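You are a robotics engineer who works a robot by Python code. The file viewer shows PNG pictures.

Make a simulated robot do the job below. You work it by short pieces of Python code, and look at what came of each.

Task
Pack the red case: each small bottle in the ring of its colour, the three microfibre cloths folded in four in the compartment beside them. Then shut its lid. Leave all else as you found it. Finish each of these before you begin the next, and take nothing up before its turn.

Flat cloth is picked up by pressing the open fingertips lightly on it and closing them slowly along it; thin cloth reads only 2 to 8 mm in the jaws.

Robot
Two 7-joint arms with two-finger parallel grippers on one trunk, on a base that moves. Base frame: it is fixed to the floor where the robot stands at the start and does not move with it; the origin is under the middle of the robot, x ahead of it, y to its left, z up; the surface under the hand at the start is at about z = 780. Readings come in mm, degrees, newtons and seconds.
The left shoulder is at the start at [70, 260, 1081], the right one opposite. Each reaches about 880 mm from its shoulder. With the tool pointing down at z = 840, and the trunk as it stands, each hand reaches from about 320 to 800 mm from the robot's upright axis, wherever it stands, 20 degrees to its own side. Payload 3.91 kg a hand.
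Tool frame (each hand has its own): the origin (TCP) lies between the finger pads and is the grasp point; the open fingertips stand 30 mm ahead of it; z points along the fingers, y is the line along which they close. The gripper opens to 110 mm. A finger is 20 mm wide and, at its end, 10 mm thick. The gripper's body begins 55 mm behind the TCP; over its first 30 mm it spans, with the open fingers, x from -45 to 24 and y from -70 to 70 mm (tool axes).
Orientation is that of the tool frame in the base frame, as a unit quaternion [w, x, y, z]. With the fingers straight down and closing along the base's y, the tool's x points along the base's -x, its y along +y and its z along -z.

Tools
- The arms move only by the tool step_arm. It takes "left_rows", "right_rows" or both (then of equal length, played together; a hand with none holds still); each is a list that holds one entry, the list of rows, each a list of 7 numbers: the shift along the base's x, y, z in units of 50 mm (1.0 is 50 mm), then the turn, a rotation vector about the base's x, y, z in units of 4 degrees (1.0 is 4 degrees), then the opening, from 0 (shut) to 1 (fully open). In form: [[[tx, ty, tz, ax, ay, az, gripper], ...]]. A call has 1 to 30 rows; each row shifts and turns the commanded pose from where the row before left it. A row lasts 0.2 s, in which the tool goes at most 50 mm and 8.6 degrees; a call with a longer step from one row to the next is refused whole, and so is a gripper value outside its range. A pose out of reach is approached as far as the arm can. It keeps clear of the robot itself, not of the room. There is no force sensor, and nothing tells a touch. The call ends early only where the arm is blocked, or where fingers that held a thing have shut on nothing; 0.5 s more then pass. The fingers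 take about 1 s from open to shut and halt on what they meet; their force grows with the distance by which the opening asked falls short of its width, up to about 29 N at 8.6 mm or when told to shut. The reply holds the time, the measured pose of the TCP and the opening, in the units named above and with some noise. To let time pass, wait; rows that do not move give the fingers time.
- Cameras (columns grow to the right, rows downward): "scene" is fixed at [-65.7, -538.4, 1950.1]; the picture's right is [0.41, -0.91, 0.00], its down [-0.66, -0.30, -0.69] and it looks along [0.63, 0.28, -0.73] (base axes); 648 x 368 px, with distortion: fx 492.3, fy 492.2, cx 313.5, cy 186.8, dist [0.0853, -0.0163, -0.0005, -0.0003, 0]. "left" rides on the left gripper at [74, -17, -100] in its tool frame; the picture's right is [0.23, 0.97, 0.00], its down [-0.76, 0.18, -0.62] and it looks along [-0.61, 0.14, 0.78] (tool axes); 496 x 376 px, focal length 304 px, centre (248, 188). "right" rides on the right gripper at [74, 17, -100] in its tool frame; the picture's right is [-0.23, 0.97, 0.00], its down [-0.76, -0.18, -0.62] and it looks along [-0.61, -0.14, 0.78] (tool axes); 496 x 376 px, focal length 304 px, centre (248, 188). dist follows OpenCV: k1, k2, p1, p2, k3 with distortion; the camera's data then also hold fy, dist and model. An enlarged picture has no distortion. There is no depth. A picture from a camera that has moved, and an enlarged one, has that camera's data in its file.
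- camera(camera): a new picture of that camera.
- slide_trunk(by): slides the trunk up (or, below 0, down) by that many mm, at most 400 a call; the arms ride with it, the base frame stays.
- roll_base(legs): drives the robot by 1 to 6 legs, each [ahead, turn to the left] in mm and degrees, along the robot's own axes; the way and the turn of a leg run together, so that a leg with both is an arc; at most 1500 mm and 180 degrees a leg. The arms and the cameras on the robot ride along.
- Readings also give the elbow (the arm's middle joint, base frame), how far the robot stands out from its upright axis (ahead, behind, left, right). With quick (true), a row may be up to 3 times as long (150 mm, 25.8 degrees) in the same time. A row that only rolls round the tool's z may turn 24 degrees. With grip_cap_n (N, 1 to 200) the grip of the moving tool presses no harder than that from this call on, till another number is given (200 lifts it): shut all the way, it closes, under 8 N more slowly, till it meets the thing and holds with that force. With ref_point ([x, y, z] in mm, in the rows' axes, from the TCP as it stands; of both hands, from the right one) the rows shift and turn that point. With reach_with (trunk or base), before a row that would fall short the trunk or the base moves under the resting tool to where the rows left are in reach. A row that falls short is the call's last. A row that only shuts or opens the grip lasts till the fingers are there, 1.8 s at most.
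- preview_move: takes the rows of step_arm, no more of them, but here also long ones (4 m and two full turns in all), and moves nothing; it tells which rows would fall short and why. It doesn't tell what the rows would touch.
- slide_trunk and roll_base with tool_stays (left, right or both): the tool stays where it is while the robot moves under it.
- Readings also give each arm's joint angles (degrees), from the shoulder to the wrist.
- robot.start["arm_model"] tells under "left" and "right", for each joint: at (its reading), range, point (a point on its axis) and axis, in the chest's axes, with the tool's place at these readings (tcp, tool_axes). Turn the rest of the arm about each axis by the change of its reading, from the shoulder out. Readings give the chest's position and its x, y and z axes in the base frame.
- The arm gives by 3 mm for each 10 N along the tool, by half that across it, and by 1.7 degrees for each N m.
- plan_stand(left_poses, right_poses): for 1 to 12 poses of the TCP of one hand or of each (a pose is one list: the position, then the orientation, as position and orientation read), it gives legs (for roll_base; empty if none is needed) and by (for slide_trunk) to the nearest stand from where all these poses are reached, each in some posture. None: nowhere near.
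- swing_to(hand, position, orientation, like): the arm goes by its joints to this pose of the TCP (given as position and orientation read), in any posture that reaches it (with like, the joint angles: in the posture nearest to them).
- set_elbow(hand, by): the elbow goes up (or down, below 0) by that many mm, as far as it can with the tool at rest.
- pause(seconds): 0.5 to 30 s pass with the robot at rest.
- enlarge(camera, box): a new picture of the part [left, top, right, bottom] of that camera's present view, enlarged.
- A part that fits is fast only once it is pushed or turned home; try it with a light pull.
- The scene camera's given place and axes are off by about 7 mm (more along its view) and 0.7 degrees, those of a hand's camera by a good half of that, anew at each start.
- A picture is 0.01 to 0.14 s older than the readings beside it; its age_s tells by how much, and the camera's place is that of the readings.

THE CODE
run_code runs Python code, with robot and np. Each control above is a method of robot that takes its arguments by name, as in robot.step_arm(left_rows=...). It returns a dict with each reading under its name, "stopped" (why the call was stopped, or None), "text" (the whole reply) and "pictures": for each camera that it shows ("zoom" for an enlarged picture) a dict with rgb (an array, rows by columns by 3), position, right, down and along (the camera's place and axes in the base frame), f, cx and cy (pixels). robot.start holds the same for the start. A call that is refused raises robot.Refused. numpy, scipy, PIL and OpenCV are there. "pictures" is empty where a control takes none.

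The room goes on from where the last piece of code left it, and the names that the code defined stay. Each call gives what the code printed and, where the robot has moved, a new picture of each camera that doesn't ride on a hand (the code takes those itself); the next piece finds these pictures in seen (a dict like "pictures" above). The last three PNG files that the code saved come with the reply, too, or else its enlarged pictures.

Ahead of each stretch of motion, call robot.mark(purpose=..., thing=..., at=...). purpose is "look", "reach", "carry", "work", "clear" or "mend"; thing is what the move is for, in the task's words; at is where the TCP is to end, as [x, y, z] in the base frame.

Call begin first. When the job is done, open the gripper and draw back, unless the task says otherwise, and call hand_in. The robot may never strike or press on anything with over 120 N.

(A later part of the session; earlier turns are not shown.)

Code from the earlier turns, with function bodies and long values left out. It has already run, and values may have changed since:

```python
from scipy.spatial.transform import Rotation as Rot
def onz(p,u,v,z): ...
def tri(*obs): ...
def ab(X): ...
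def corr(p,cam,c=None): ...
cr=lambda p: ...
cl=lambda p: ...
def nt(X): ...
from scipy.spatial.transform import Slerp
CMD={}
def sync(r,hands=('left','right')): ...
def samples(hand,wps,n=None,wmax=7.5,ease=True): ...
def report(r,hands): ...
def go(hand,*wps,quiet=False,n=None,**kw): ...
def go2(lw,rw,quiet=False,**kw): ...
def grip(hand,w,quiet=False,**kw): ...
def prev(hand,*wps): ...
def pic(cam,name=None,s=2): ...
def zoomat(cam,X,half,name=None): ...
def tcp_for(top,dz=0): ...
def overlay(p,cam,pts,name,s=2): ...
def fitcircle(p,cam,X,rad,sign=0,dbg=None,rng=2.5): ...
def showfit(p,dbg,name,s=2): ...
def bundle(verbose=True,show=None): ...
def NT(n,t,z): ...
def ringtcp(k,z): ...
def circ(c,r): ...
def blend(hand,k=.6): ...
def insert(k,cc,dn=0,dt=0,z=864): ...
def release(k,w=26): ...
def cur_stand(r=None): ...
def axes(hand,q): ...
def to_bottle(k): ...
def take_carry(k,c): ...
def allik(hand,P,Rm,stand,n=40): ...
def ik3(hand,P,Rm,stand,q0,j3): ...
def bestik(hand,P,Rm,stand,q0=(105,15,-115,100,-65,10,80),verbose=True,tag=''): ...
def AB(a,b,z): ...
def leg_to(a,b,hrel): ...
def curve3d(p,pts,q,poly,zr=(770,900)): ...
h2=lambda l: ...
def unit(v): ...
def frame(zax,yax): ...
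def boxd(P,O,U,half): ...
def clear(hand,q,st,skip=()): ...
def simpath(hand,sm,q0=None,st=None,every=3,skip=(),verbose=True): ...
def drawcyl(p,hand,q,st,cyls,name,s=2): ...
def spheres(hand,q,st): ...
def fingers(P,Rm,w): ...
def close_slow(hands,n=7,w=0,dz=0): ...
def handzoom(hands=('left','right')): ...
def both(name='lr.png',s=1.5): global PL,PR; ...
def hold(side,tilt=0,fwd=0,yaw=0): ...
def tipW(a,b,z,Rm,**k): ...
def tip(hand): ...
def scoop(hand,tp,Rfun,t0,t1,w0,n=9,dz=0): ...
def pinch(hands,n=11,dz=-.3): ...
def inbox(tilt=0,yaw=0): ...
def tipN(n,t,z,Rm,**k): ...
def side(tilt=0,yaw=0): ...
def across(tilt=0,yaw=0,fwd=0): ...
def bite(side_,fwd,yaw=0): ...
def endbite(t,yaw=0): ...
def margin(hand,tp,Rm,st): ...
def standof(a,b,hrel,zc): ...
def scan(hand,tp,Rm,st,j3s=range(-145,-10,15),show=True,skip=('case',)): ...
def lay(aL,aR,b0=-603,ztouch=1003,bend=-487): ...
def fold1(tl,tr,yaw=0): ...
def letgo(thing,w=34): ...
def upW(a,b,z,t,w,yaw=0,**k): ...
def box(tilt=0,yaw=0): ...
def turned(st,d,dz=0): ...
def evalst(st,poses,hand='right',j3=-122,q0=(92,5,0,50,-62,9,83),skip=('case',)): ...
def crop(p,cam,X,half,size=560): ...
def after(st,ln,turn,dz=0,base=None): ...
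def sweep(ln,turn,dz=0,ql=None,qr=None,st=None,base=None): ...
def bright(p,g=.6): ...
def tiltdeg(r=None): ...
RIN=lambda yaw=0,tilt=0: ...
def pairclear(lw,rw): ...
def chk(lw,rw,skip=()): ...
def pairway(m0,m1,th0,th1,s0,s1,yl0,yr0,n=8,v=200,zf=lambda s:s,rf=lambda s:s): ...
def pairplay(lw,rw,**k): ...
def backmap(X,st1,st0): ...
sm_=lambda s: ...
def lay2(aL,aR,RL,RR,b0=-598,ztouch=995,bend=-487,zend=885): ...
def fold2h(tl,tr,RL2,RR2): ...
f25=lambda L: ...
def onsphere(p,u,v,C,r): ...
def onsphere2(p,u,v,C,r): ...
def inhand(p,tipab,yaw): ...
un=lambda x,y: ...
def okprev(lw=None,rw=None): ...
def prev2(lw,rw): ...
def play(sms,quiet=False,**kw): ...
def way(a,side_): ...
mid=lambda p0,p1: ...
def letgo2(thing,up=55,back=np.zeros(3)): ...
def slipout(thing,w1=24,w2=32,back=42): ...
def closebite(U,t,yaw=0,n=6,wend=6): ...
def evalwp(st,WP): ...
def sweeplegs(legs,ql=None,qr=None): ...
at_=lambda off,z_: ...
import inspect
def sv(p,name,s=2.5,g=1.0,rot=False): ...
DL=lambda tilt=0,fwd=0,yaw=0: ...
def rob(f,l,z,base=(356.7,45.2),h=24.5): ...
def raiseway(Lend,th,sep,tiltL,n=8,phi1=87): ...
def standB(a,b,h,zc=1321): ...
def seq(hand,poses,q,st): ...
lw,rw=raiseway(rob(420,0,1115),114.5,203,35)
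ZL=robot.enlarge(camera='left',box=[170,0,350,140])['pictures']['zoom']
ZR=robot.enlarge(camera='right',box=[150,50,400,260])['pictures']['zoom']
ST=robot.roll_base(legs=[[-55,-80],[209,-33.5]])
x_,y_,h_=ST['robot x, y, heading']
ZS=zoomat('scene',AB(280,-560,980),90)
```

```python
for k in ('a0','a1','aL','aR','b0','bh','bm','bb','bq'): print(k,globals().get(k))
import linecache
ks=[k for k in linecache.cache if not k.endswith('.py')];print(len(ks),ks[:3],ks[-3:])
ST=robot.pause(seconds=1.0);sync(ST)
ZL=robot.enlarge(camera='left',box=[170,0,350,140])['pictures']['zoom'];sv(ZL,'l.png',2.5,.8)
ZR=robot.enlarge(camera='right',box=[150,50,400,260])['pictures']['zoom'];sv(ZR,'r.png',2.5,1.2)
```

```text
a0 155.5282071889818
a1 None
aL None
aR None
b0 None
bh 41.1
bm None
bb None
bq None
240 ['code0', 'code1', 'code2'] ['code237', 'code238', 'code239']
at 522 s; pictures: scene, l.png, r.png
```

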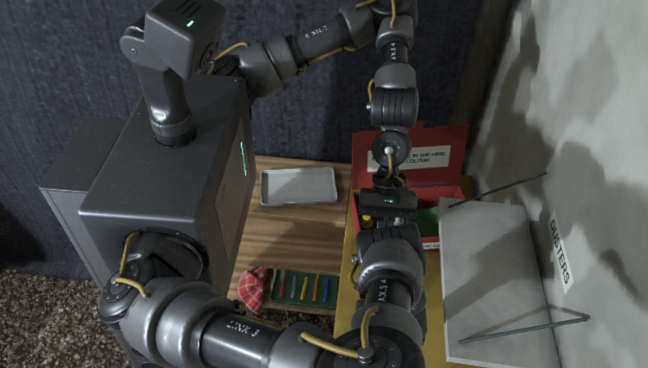

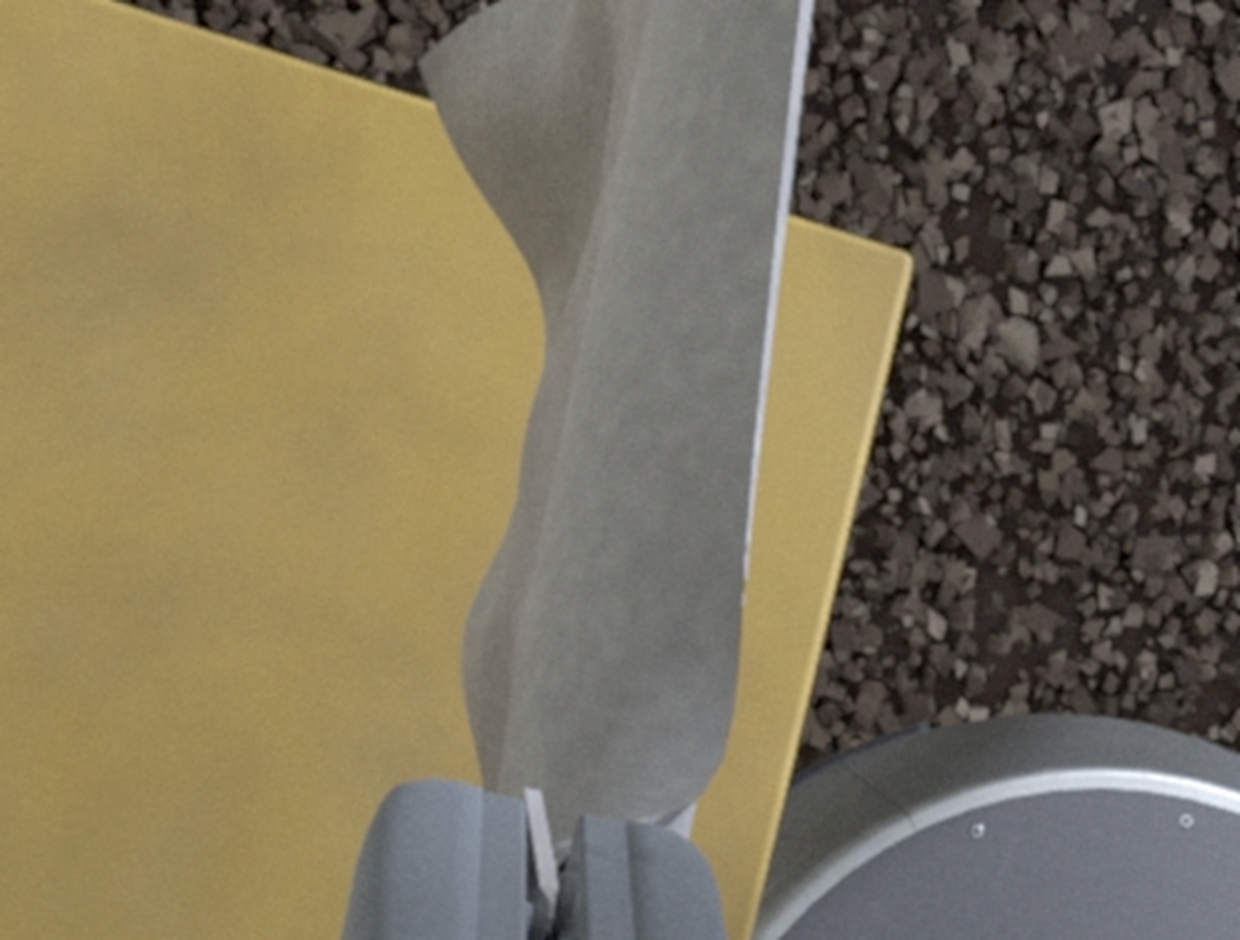

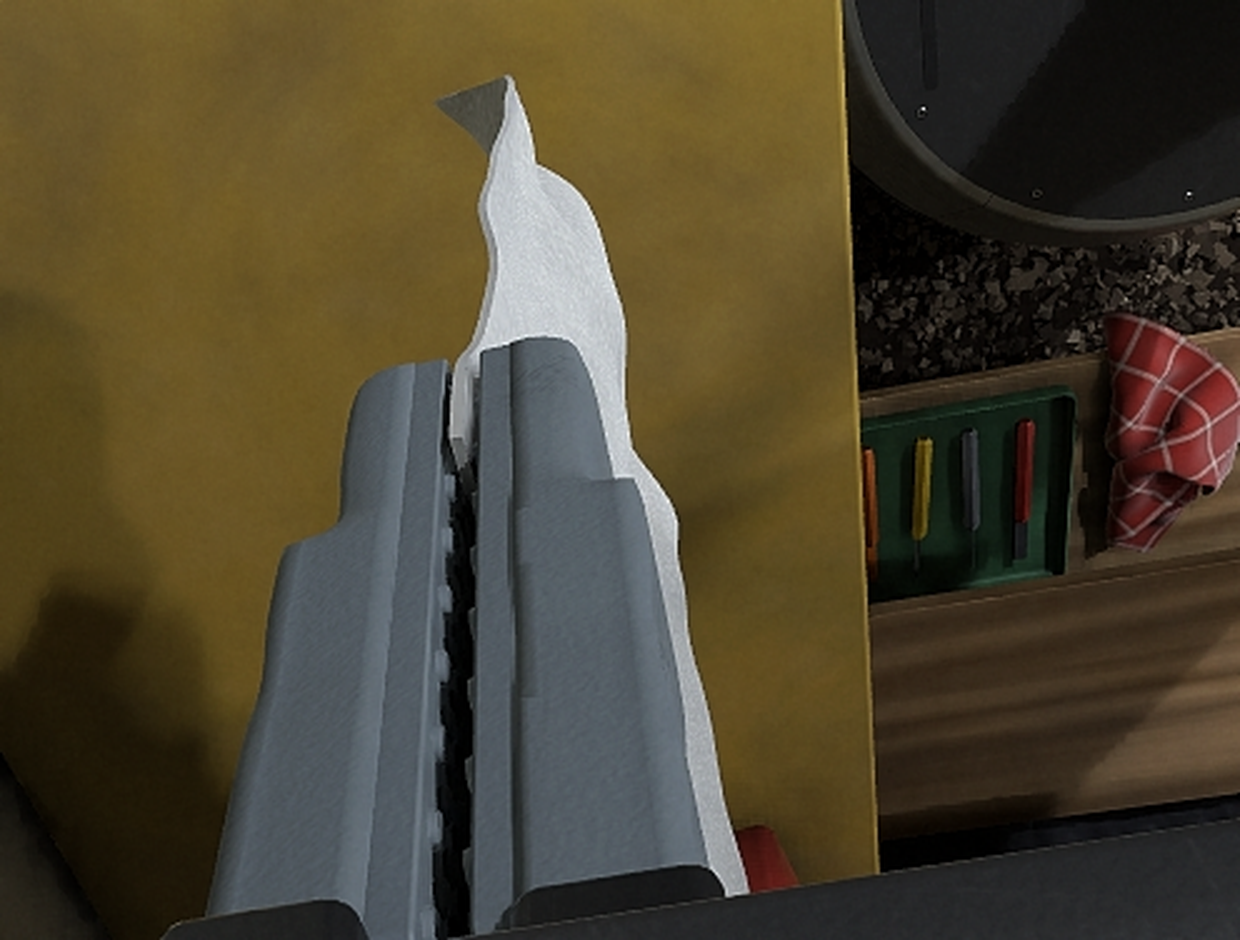

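```python
zl=corr(ZL,'left');zr=corr(ZR,'right')
X,e=tri((zl,418/2.5,65/2.5),(zr,435/2.5,103/2.5));print('right hem corner',ab(X),e)
for x,y in [(470,160),(520,240),(545,330),(522,480),(462,660),(482,780)]: print([ab(onz(zl,x/2.5,y/2.5,z_)).round(0).tolist() for z_ in (875,885)])
for x,y in [(510,76),(537,165),(575,188),(600,240),(626,330),(630,450),(678,520),(690,640),(745,880)]: print('R',[ab(onz(zr,x/2.5,y/2.5,z_)).round(0).tolist() for z_ in (880,1000,1100)])
src={k:''.join(linecache.cache[k][2]) for k in ks}
hit=[k for k in ks if 'green' in src[k] and 'robot.mark' in src[k]];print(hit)
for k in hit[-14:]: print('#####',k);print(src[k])
```

```text
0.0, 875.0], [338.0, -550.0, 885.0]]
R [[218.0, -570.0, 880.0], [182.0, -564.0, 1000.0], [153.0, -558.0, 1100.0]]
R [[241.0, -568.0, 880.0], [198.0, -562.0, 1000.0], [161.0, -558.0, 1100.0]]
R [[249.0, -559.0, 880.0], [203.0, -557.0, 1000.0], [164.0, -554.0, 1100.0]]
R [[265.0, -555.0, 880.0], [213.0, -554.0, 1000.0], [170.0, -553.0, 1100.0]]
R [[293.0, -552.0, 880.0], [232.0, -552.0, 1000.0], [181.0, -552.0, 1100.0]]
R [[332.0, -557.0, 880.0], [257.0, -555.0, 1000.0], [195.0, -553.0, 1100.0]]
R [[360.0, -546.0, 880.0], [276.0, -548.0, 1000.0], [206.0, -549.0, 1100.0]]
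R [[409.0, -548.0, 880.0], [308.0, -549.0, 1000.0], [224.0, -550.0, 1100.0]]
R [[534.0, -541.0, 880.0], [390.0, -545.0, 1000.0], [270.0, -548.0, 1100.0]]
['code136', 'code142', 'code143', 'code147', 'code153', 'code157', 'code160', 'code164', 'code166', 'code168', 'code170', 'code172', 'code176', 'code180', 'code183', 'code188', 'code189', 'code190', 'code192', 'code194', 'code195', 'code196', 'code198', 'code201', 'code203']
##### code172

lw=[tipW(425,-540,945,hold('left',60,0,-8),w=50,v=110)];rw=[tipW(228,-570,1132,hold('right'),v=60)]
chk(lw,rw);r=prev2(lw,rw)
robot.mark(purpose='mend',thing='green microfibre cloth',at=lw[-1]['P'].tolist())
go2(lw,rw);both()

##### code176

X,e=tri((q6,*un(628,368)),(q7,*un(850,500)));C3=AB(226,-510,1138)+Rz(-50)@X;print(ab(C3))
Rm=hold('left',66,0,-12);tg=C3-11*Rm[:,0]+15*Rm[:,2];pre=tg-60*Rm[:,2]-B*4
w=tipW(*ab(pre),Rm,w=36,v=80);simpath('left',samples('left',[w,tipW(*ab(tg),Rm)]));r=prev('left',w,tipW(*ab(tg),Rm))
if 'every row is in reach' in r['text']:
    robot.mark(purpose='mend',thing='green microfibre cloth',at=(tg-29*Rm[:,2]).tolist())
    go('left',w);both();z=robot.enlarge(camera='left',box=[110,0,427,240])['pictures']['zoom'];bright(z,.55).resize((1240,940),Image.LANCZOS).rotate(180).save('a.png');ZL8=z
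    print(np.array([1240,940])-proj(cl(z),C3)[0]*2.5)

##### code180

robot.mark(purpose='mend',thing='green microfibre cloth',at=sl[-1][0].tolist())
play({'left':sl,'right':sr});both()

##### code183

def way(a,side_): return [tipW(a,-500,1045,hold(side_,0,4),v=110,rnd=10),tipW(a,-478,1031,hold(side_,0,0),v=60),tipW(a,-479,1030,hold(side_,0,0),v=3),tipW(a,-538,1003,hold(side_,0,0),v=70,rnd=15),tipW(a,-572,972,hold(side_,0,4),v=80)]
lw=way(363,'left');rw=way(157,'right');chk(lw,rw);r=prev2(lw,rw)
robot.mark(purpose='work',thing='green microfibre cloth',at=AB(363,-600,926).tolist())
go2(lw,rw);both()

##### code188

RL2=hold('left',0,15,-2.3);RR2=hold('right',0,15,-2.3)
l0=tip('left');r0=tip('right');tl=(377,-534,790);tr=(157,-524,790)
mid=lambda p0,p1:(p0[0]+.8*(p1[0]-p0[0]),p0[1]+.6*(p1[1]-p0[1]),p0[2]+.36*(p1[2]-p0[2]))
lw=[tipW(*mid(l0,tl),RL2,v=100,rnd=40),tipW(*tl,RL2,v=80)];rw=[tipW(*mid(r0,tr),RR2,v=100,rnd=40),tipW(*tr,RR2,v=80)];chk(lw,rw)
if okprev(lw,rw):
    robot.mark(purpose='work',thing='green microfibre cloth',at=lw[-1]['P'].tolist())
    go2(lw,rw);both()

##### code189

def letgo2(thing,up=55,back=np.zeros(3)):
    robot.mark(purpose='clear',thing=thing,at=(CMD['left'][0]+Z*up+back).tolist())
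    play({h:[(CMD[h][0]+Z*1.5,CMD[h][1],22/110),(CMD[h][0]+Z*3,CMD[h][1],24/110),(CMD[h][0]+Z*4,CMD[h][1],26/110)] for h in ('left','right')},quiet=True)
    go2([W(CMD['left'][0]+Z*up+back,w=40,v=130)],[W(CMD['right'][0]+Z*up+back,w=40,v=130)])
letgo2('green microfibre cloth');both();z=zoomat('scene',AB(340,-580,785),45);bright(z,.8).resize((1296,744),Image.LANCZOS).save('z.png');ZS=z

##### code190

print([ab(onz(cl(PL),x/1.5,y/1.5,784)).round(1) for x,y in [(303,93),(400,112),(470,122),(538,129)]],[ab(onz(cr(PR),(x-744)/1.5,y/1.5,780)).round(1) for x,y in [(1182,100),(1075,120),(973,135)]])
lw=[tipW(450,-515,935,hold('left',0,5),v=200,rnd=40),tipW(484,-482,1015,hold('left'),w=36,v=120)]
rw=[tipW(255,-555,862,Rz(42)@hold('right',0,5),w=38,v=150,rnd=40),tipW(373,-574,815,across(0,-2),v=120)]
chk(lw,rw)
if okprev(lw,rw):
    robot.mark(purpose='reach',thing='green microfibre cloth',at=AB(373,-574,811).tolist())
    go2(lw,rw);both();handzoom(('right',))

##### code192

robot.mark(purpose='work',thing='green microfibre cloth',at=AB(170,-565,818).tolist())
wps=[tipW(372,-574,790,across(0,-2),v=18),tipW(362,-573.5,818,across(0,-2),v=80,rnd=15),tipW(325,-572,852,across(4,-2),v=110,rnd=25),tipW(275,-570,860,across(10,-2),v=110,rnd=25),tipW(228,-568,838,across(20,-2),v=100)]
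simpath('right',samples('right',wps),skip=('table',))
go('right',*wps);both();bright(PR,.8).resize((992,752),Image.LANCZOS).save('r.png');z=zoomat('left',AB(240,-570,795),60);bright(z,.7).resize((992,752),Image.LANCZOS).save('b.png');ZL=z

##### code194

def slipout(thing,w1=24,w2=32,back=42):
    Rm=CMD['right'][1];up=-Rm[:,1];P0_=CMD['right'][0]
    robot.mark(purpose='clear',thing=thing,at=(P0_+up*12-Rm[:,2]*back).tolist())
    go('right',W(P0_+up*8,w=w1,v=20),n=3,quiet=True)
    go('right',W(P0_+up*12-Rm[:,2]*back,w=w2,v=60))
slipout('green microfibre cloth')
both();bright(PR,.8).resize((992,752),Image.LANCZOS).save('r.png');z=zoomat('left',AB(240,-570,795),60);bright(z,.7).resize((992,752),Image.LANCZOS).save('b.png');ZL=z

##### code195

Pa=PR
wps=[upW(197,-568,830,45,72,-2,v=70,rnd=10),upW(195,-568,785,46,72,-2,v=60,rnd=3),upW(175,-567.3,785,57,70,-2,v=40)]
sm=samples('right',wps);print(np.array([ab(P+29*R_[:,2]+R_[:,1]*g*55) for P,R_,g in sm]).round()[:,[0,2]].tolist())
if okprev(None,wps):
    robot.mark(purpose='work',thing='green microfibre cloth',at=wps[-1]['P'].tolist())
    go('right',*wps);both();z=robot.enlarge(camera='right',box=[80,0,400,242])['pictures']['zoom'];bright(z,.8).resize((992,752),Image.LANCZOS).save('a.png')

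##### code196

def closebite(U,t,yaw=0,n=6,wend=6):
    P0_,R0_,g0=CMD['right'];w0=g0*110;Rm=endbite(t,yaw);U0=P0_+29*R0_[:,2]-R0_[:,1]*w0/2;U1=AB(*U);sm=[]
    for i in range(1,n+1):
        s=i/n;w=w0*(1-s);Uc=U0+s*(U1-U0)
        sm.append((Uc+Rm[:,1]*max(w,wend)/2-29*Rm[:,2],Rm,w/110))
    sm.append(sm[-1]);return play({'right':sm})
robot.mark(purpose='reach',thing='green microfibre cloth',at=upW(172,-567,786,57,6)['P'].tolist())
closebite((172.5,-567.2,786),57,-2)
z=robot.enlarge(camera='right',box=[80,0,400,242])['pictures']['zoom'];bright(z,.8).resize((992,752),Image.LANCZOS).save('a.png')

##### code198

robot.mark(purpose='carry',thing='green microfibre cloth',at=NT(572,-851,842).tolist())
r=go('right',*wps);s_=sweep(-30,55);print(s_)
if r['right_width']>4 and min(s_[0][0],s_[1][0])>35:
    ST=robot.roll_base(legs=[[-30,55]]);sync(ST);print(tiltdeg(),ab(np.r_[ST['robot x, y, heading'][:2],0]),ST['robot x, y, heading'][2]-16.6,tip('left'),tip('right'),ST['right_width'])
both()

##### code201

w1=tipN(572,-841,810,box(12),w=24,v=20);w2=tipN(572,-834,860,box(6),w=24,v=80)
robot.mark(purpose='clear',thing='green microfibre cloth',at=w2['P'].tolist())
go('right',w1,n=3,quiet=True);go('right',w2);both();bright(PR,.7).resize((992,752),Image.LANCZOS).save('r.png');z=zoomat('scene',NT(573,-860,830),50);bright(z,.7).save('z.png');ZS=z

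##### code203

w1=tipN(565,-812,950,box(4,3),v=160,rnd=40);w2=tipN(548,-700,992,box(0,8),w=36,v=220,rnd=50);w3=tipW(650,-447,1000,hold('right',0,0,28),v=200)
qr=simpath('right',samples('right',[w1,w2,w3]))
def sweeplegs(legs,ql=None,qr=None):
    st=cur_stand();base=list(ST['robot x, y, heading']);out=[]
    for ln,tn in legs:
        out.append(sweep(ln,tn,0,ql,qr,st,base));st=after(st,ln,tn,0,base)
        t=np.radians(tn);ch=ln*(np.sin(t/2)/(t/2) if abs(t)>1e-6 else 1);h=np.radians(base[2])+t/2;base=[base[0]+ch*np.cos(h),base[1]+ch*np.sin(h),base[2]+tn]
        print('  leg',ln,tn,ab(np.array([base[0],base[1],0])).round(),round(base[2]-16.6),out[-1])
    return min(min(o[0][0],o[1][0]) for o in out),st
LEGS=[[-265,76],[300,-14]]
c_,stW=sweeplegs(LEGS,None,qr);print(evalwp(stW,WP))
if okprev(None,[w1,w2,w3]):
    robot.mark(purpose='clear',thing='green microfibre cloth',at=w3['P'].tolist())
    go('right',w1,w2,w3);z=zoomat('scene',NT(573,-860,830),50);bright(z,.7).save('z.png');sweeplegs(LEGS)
at 522 s; pictures: none, as the robot has not moved
```

```python
X,e=tri((zl,418/2.5,65/2.5),(zr,435/2.5,103/2.5));print('right hem corner',ab(X),e)
for x,y in [(470,160),(520,240),(545,330),(522,480),(462,660),(482,780)]: print([ab(onz(zl,x/2.5,y/2.5,z_)).round(0).tolist() for z_ in (875,885)])
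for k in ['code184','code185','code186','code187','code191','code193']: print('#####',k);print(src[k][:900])
```

```text
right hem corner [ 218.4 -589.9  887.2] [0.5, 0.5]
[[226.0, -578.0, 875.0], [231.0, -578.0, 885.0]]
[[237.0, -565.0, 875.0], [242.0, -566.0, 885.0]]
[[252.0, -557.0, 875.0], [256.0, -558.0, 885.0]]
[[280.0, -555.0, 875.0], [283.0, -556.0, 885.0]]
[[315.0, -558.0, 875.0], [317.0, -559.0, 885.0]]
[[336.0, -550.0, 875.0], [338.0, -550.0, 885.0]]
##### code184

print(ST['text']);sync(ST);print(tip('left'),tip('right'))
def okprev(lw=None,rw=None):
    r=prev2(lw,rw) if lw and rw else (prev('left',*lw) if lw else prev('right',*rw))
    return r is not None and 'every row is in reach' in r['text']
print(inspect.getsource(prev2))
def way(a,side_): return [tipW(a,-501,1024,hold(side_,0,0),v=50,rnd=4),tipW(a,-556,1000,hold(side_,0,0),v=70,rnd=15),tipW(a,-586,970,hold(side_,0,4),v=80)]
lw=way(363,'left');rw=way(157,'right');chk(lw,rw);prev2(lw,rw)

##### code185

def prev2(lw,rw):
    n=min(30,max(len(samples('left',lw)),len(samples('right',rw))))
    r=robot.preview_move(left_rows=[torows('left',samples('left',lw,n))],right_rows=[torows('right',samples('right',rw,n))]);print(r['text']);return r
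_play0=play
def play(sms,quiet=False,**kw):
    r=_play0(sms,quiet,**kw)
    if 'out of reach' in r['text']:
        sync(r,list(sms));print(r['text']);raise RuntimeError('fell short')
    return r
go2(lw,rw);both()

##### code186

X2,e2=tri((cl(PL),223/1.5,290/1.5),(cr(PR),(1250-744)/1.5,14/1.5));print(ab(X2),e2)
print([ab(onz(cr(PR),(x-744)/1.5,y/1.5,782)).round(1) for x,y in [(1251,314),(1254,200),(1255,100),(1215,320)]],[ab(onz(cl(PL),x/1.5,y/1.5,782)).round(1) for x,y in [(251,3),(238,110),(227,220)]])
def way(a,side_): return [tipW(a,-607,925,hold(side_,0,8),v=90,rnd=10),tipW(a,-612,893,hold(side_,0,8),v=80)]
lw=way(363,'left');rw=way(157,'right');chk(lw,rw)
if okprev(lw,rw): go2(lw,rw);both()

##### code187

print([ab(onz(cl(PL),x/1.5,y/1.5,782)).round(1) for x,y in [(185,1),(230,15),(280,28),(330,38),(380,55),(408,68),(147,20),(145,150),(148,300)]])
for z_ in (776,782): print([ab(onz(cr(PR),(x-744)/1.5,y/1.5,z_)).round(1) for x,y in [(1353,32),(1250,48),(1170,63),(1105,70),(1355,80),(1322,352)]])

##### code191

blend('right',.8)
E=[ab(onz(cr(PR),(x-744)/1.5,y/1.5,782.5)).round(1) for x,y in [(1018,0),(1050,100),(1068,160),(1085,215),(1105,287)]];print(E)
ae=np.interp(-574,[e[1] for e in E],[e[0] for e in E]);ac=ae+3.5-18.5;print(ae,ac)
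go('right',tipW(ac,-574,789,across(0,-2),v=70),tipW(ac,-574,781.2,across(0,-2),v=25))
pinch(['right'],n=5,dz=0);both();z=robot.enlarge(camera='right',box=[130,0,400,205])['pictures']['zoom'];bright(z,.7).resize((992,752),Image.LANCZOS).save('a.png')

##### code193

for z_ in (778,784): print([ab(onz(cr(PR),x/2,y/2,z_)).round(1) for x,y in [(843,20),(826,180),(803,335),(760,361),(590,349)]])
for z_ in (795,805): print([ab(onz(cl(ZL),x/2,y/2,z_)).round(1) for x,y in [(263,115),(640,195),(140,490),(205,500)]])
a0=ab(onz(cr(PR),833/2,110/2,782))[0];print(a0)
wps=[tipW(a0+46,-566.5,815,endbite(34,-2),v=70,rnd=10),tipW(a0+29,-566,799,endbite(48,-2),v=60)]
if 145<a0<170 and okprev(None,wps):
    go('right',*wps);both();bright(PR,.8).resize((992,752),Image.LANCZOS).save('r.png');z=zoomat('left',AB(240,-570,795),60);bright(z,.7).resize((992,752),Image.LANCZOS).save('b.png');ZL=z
at 522 s; pictures: none, as the robot has not moved
```

```python
blend('left',.8);blend('right',.8)
lw=[tipW(382,-590,1092,Slerp([0,1],Rot.from_matrix([CMD['left'][1],across(0,0,30)]))(.5).as_matrix(),v=120),tipW(373,-632,1056,across(0,0,30),v=120)]
rw=[tipW(176,-590,1080,hold('right',-6,9),v=120),tipW(166,-620,1048,hold('right',-12,18),v=120)]
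chk(lw,rw);print(okprev(lw,rw))
n=max(len(samples('left',lw)),len(samples('right',rw)))
print([round(float(np.linalg.norm(a_[0]+29*a_[1][:,2]-b_[0]-29*b_[1][:,2]))) for a_,b_ in zip(samples('left',lw,n),samples('right',rw,n))])
ql=simpath('left',samples('left',lw),verbose=False);qr=simpath('right',samples('right',rw),verbose=False)
seq('left',[(373,-640,1026,across(0,0,30)),(373,-590,996,across(0,0,28)),(373,-510,900,across(0,0,15)),(378,-560,850,across(0,0,12)),(380,-625,786,across(0,0,8))],ql,cur_stand())
seq('right',[(166,-630,1018,hold('right',-12,18)),(166,-580,988,hold('right',-12,12)),(166,-500,892,hold('right',-12,3)),(166,-560,850,hold('right',-12,10)),(166,-620,790,hold('right',-12,15))],qr,cur_stand())
```

```text
left rows 13 end q [ 116.  -12. -120.  114.  -63.  -16.   32.] elb [ 540. -539. 1467.] err 0.0 [(79, 'wallshelf', 'housing', 12), (107, 'rod1', 'housing', 0), (125, 'rod2', 'housing', 12), (167, 'back', 'elbow', 0)]
right rows 5 end q [ 112.   19. -122.  129.  -75.  -11.  106.] elb [  30. -568. 1446.] err 0.0 [(42, 'wallshelf', 'housing', 4), (48, 'rod2', 'housing', 4), (219, 'wall', 'housing', 4)]
pair (47, 'J5', 'J5', 12)
every row is in reach
True
[203, 203, 204, 205, 206, 207, 207, 207, 207, 207, 207, 207, 208]
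   (373, -640, 1026) [ 112.  -13. -123.  111.  -62.  -19.   30.] e 0.0 [ 536. -548. 1441.] [(64, 'wallshelf', 'housing'), (117, 'rod2', 'housing')]
   (373, -590, 996) [ 109.  -17. -124.  116.  -64.  -22.   39.] e 0.0 [ 511. -546. 1422.] [(76, 'wallshelf', 'cam'), (154, 'rod2', 'housing')]
   (373, -510, 900) [  96.  -19. -129.  114.  -60.  -22.   38.] e 0.0 [ 503. -557. 1338.] [(114, 'wallshelf', 'cam'), (187, 'rod1', 'cam')]
   (378, -560, 850) [  90.  -14. -134.  100.  -51.  -18.   21.] e 0.0 [ 532. -566. 1303.] [(94, 'wallshelf', 'cam'), (142, 'table', 'housing')]
   (380, -625, 786) [  83.  -14. -140.   77.  -42.   -5.    3.] e 0.0 [ 535. -561. 1252.] [(36, 'wallshelf', 'J5'), (81, 'table', 'housing')]
   (166, -630, 1018) [ 108.   18. -123.  125.  -74.  -15.  104.] e 0.0 [  32. -576. 1421.] [(21, 'wallshelf', 'housing'), (30, 'rod2', 'housing')]
   (166, -580, 988) [ 104.   17. -124.  129.  -73.  -14.  110.] e 0.0 [  41. -584. 1398.] [(61, 'wallshelf', 'housing'), (74, 'rod2', 'housing')]
   (166, -500, 892) [  90.   14. -129.  128.  -71.  -21.  114.] e 0.0 [  60. -594. 1303.] [(128, 'wallshelf', 'J5'), (136, 'rod2', 'J5')]
   (166, -560, 850) [  86.   14. -132.  116.  -66.  -28.  103.] e 0.0 [  57. -591. 1278.] [(82, 'wallshelf', 'J5'), (90, 'rod2', 'J5')]
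   (166, -620, 790) [  81.   13. -135.   99.  -56.  -31.   88.] e 0.0 [  63. -586. 1240.] [(43, 'wallshelf', 'J5'), (58, 'rod2', 'fore')]
at 522 s; pictures: scene
```

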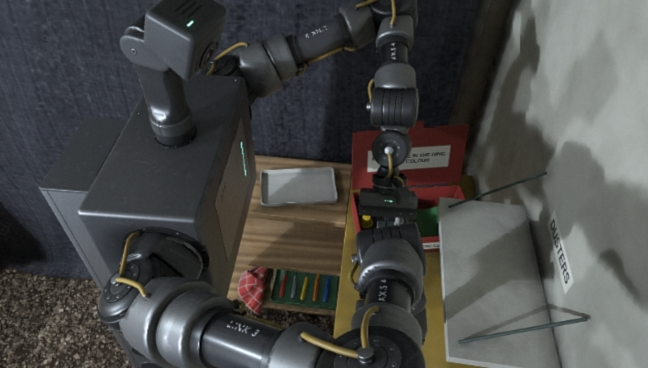

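```python
lw[-1]=tipW(373,-628,1056,across(0,0,30),v=120);rw[-1]=tipW(166,-616,1048,hold('right',-12,18),v=120)
if okprev(lw,rw):
    robot.mark(purpose='carry',thing='white microfibre cloth',at=np.round(rw[-1]['P']).tolist())
    go2(lw,rw)
    both()
    sv(PL,'l.png',2.5,.9);sv(PR,'r.png',2.5,.9)
```

```text
every row is in reach
t525.7 left P [ 532.5 -483.6 1080.8] err [-0.2 -2.2 -0.3] 0.2deg w 2.4 q [116, -13, -121, 114, -63, -16, 32] elb [ 537. -538. 1469.]
t525.7 right P [ 337.8 -534.1 1074.9] err [-0.3 -1.3 -0.1] 0.1deg w 1.9 q [114, 17, -125, 130, -72, -11, 107] elb [  38. -564. 1458.]
at 526 s; pictures: scene, lr.png, l.png, r.png
```

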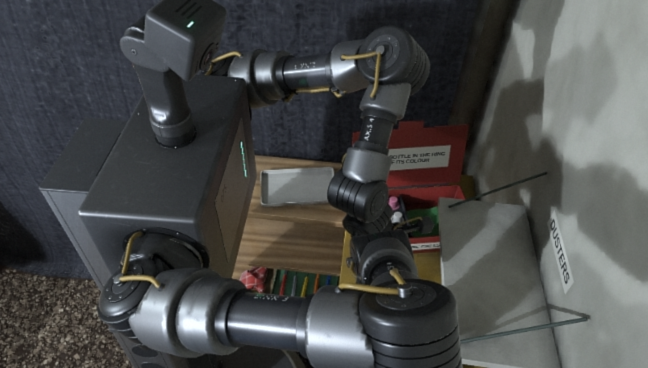

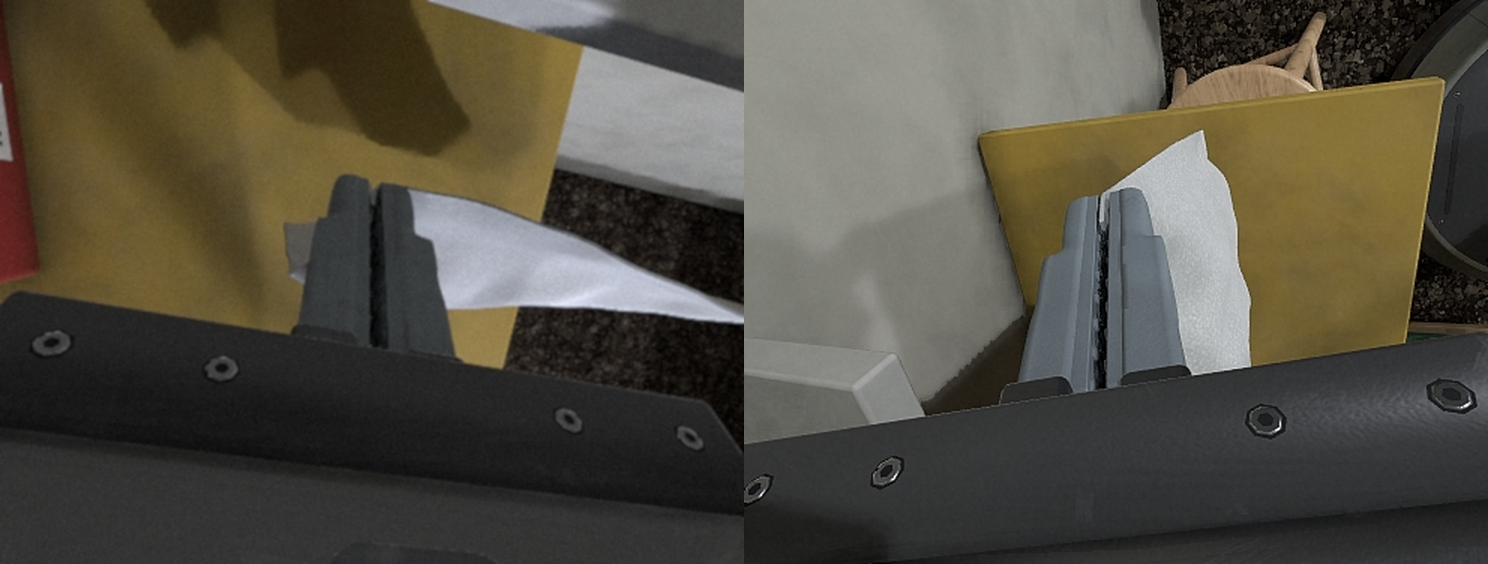

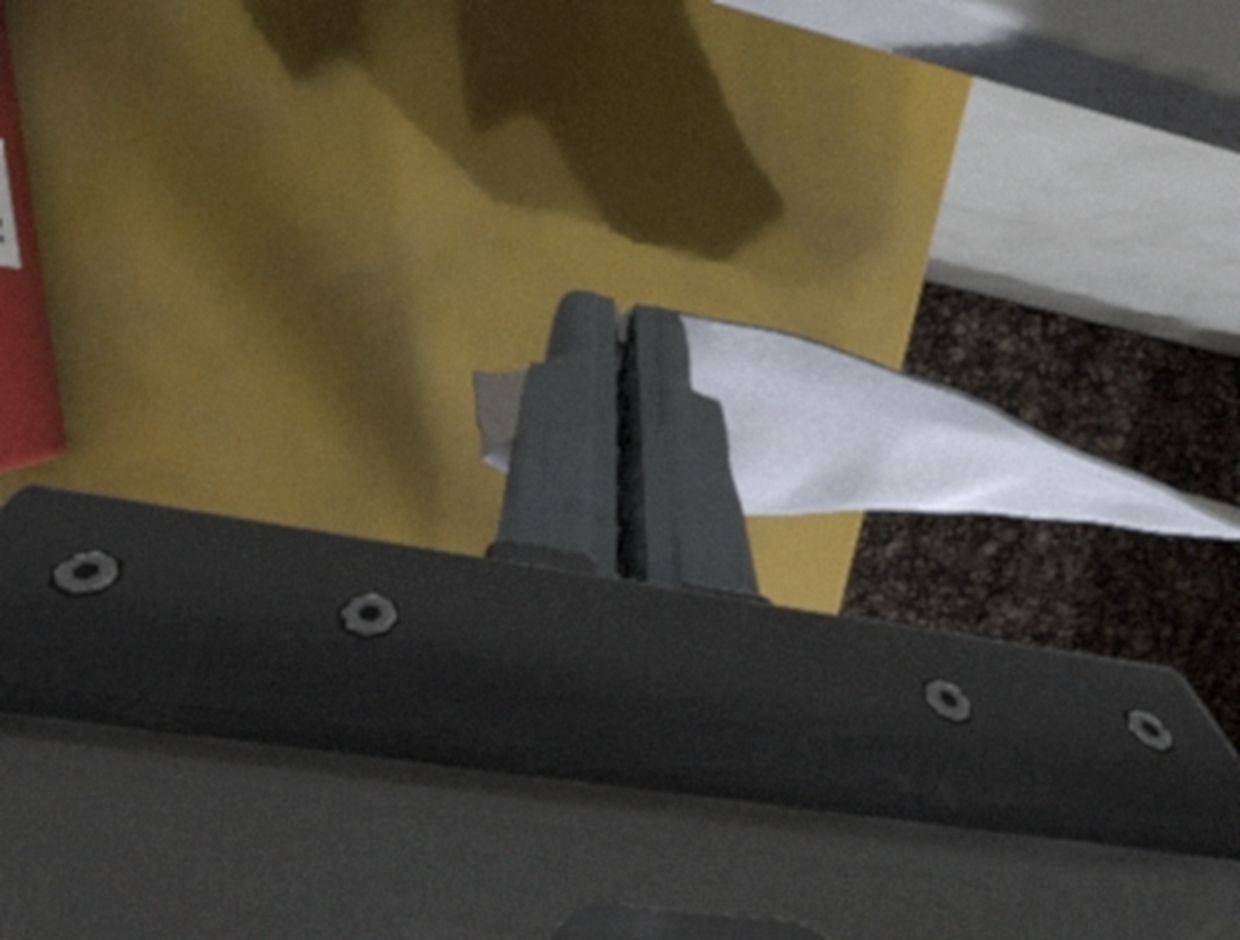

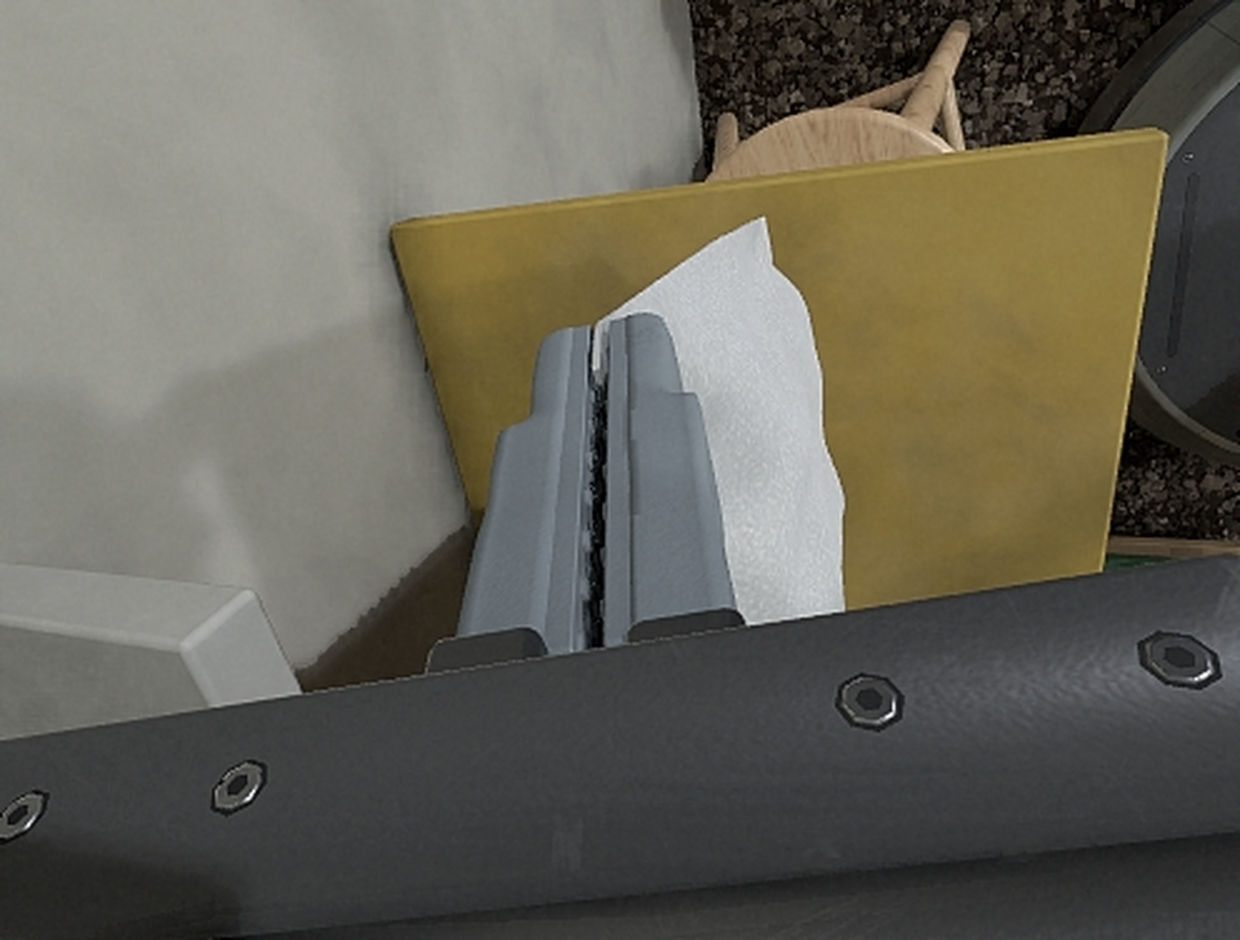

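```python
ZL=robot.enlarge(camera='left',box=[170,120,280,203])['pictures']['zoom'];sv(ZL,'l.png',2.5,.8)
ZR=robot.enlarge(camera='right',box=[200,70,420,260])['pictures']['zoom'];sv(ZR,'r.png',2.5,1.2)
both('lr.png')
for x,y in [(473,372),(484,457),(508,472),(745,514),(860,510),(1000,518)]: print('L',[ab(onz(cl(PL),x/2.5,y/2.5,z_)).round(0).tolist() for z_ in (820,840,860)])
for x,y in [(765,217),(773,265),(808,310),(823,380),(826,440),(843,495),(845,610)]: print('R',[ab(onz(cr(PR),x/2.5,y/2.5,z_)).round(0).tolist() for z_ in (820,830,840)])
```

```text
L [[412.0, -610.0, 820.0], [410.0, -610.0, 840.0], [409.0, -611.0, 860.0]]
L [[399.0, -569.0, 820.0], [398.0, -572.0, 840.0], [398.0, -575.0, 860.0]]
L [[386.0, -563.0, 820.0], [386.0, -566.0, 840.0], [386.0, -570.0, 860.0]]
L [[258.0, -564.0, 820.0], [265.0, -567.0, 840.0], [272.0, -570.0, 860.0]]
L [[195.0, -577.0, 820.0], [205.0, -580.0, 840.0], [215.0, -582.0, 860.0]]
L [[113.0, -588.0, 820.0], [127.0, -590.0, 840.0], [141.0, -592.0, 860.0]]
R [[182.0, -630.0, 820.0], [180.0, -628.0, 830.0], [178.0, -626.0, 840.0]]
R [[204.0, -628.0, 820.0], [201.0, -626.0, 830.0], [199.0, -624.0, 840.0]]
R [[226.0, -613.0, 820.0], [223.0, -612.0, 830.0], [220.0, -610.0, 840.0]]
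R [[261.0, -608.0, 820.0], [257.0, -607.0, 830.0], [253.0, -605.0, 840.0]]
R [[294.0, -608.0, 820.0], [289.0, -607.0, 830.0], [284.0, -605.0, 840.0]]
R [[326.0, -601.0, 820.0], [320.0, -600.0, 830.0], [314.0, -598.0, 840.0]]
R [[401.0, -602.0, 820.0], [393.0, -601.0, 830.0], [385.0, -600.0, 840.0]]
at 526 s; pictures: l.png, r.png, lr.png
```

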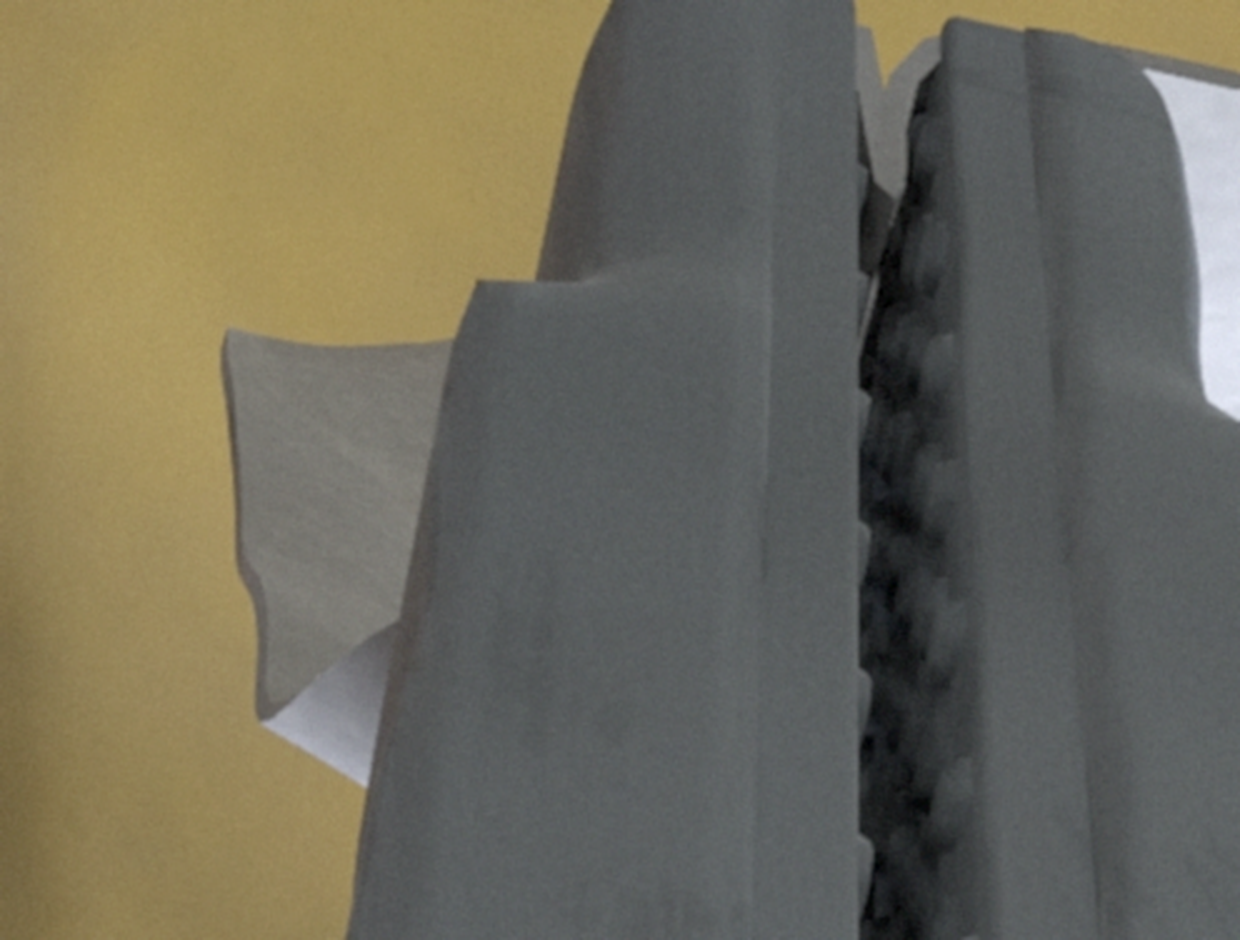

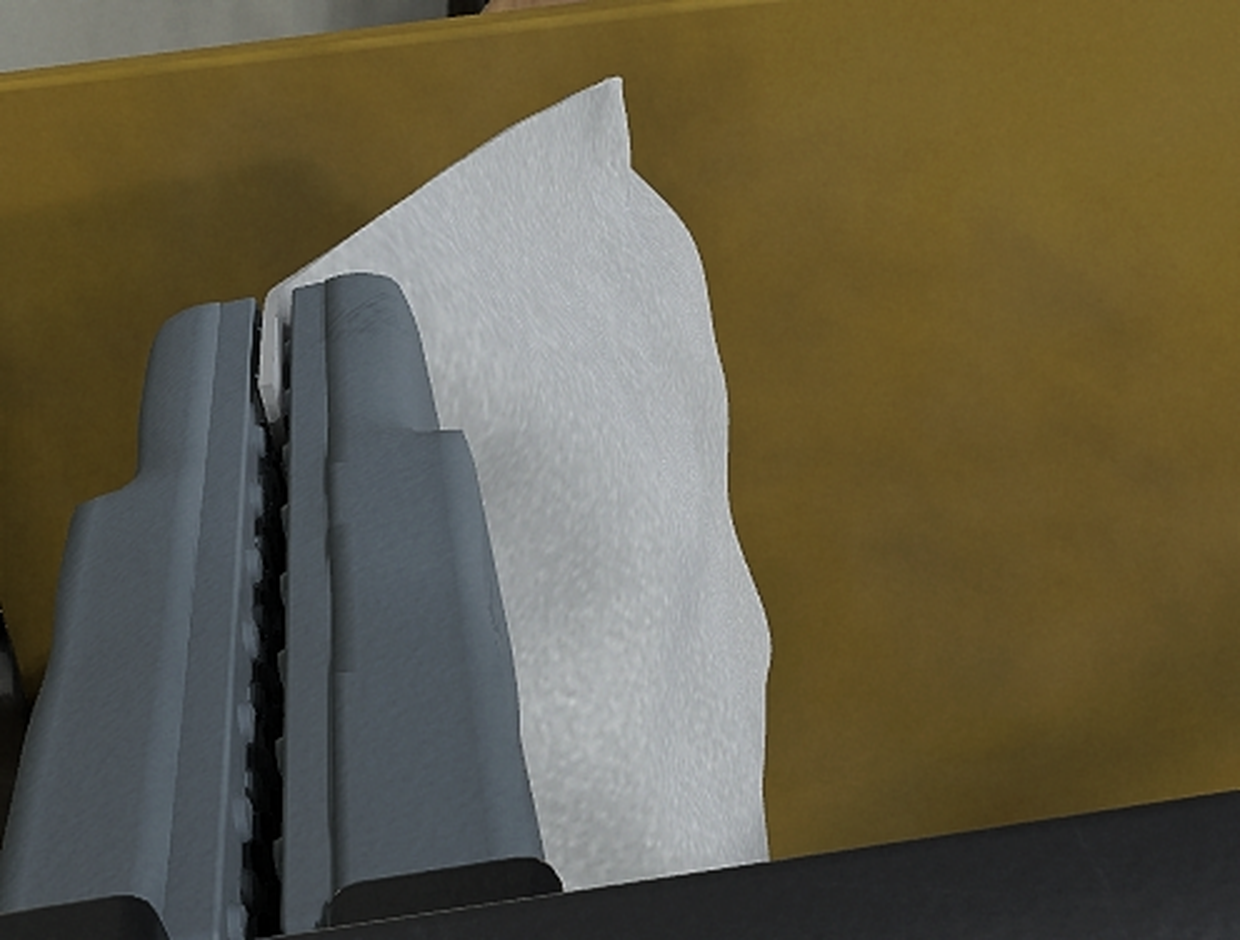

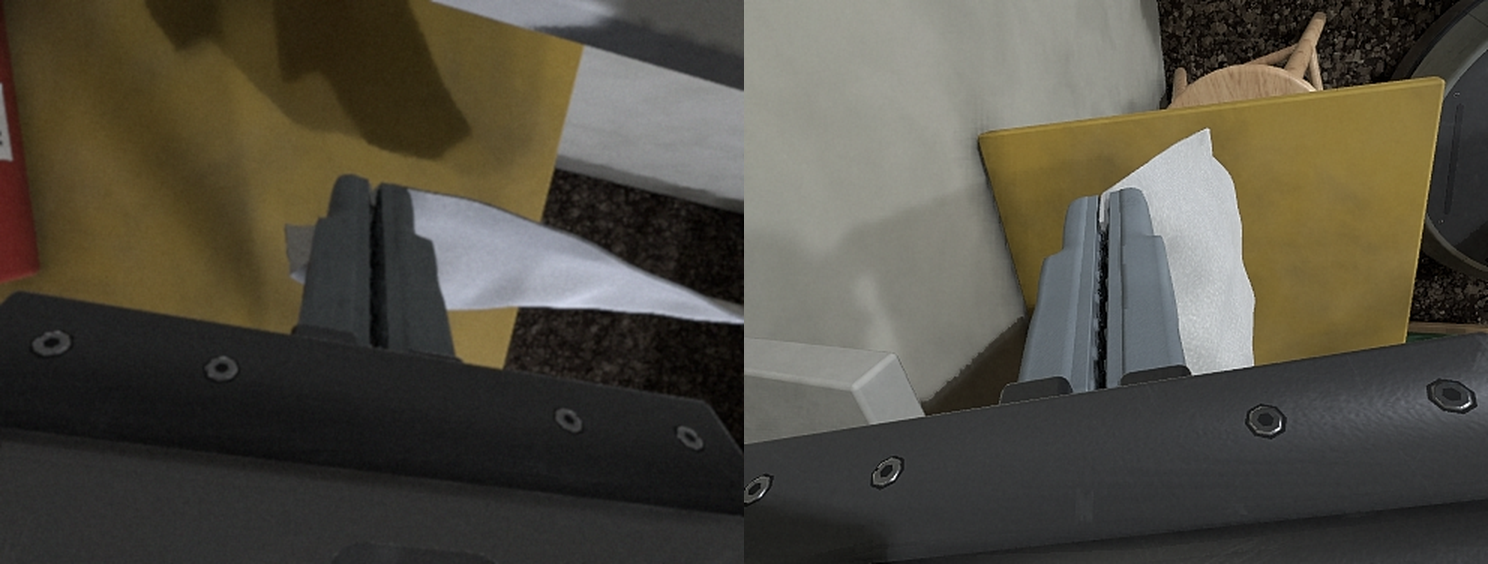

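```python
lw=[tipW(372,-632,1012,across(0,0,28),v=90,rnd=10),tipW(372,-620,993,across(0,0,27),v=60,rnd=8),tipW(372,-589,975,across(0,0,24),v=70,rnd=15),tipW(372,-520,884,across(0,0,15),v=95)]
rw=[tipW(165,-616,1018,hold('right',-12,18),v=61,rnd=10),tipW(165,-604,1000,hold('right',-12,16),v=60,rnd=8),tipW(165,-573,982,hold('right',-12,12),v=70,rnd=15),tipW(165,-502,890,hold('right',-10,3),v=95)]
chk(lw,rw)
n=max(len(samples('left',lw)),len(samples('right',rw)))
for a_,b_ in zip(samples('left',lw,n),samples('right',rw,n)): print(ab(a_[0]+29*a_[1][:,2]).round(),ab(b_[0]+29*b_[1][:,2]).round(),round(float(np.linalg.norm(a_[0]+29*a_[1][:,2]-b_[0]-29*b_[1][:,2]))))
if okprev(lw,rw):
    robot.mark(purpose='work',thing='white microfibre cloth',at=np.round(rw[-1]['P']).tolist())
    go2(lw,rw)
    both();sv(PL,'l.png',2.5,.9);sv(PR,'r.png',2.5,.9)
```

```text
left rows 14 end q [  94.  -18. -131.  111.  -58.  -23.   34.] elb [ 506. -559. 1326.] err 0.0 [(48, 'wallshelf', 'cam', 4), (121, 'rod2', 'housing', 2), (133, 'rod1', 'housing', 2), (173, 'table', 'housing', 13)]
right rows 14 end q [  91.   15. -132.  128.  -66.  -22.  112.] elb [  53. -593. 1311.] err 0.0 [(36, 'wallshelf', 'housing', 2), (45, 'rod2', 'housing', 1), (182, 'table', 'housing', 13), (221, 'wall', 'elbow', 9)]
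pair (39, 'J5', 'J5', 8)
[ 373. -629. 1047.] [ 166. -616. 1042.] 207
[ 372. -630. 1030.] [ 165. -616. 1030.] 207
[ 372. -631. 1013.] [ 165. -615. 1019.] 208
[ 372. -626. 1002.] [ 165. -610. 1008.] 208
[ 372. -619.  993.] [ 165. -602.  999.] 208
[ 372. -607.  985.] [ 165. -590.  992.] 208
[ 372. -595.  978.] [ 165. -578.  984.] 208
[ 372. -583.  967.] [ 165. -566.  972.] 208
[ 372. -572.  952.] [ 165. -554.  957.] 208
[ 372. -560.  937.] [ 165. -542.  942.] 208
[ 372. -549.  922.] [ 165. -531.  927.] 208
[ 372. -537.  907.] [ 165. -519.  912.] 208
[ 372. -526.  892.] [ 165. -508.  897.] 208
[ 372. -520.  884.] [ 165. -502.  890.] 208
every row is in reach
t529.6 left P [ 502.3 -386.2  912.2] err [-0.6 -1.3  0.2] 0.3deg w 2.4 q [87, -13, -122, 110, -68, -26, 31] elb [ 535. -565. 1288.]
t529.6 right P [ 305.7 -431.7  918.8] err [-0.2 -0.6  0.3] 0.2deg w 1.9 q [92, 15, -132, 128, -66, -22, 112] elb [  54. -593. 1312.]
at 530 s; pictures: scene, lr.png, l.png, r.png
```

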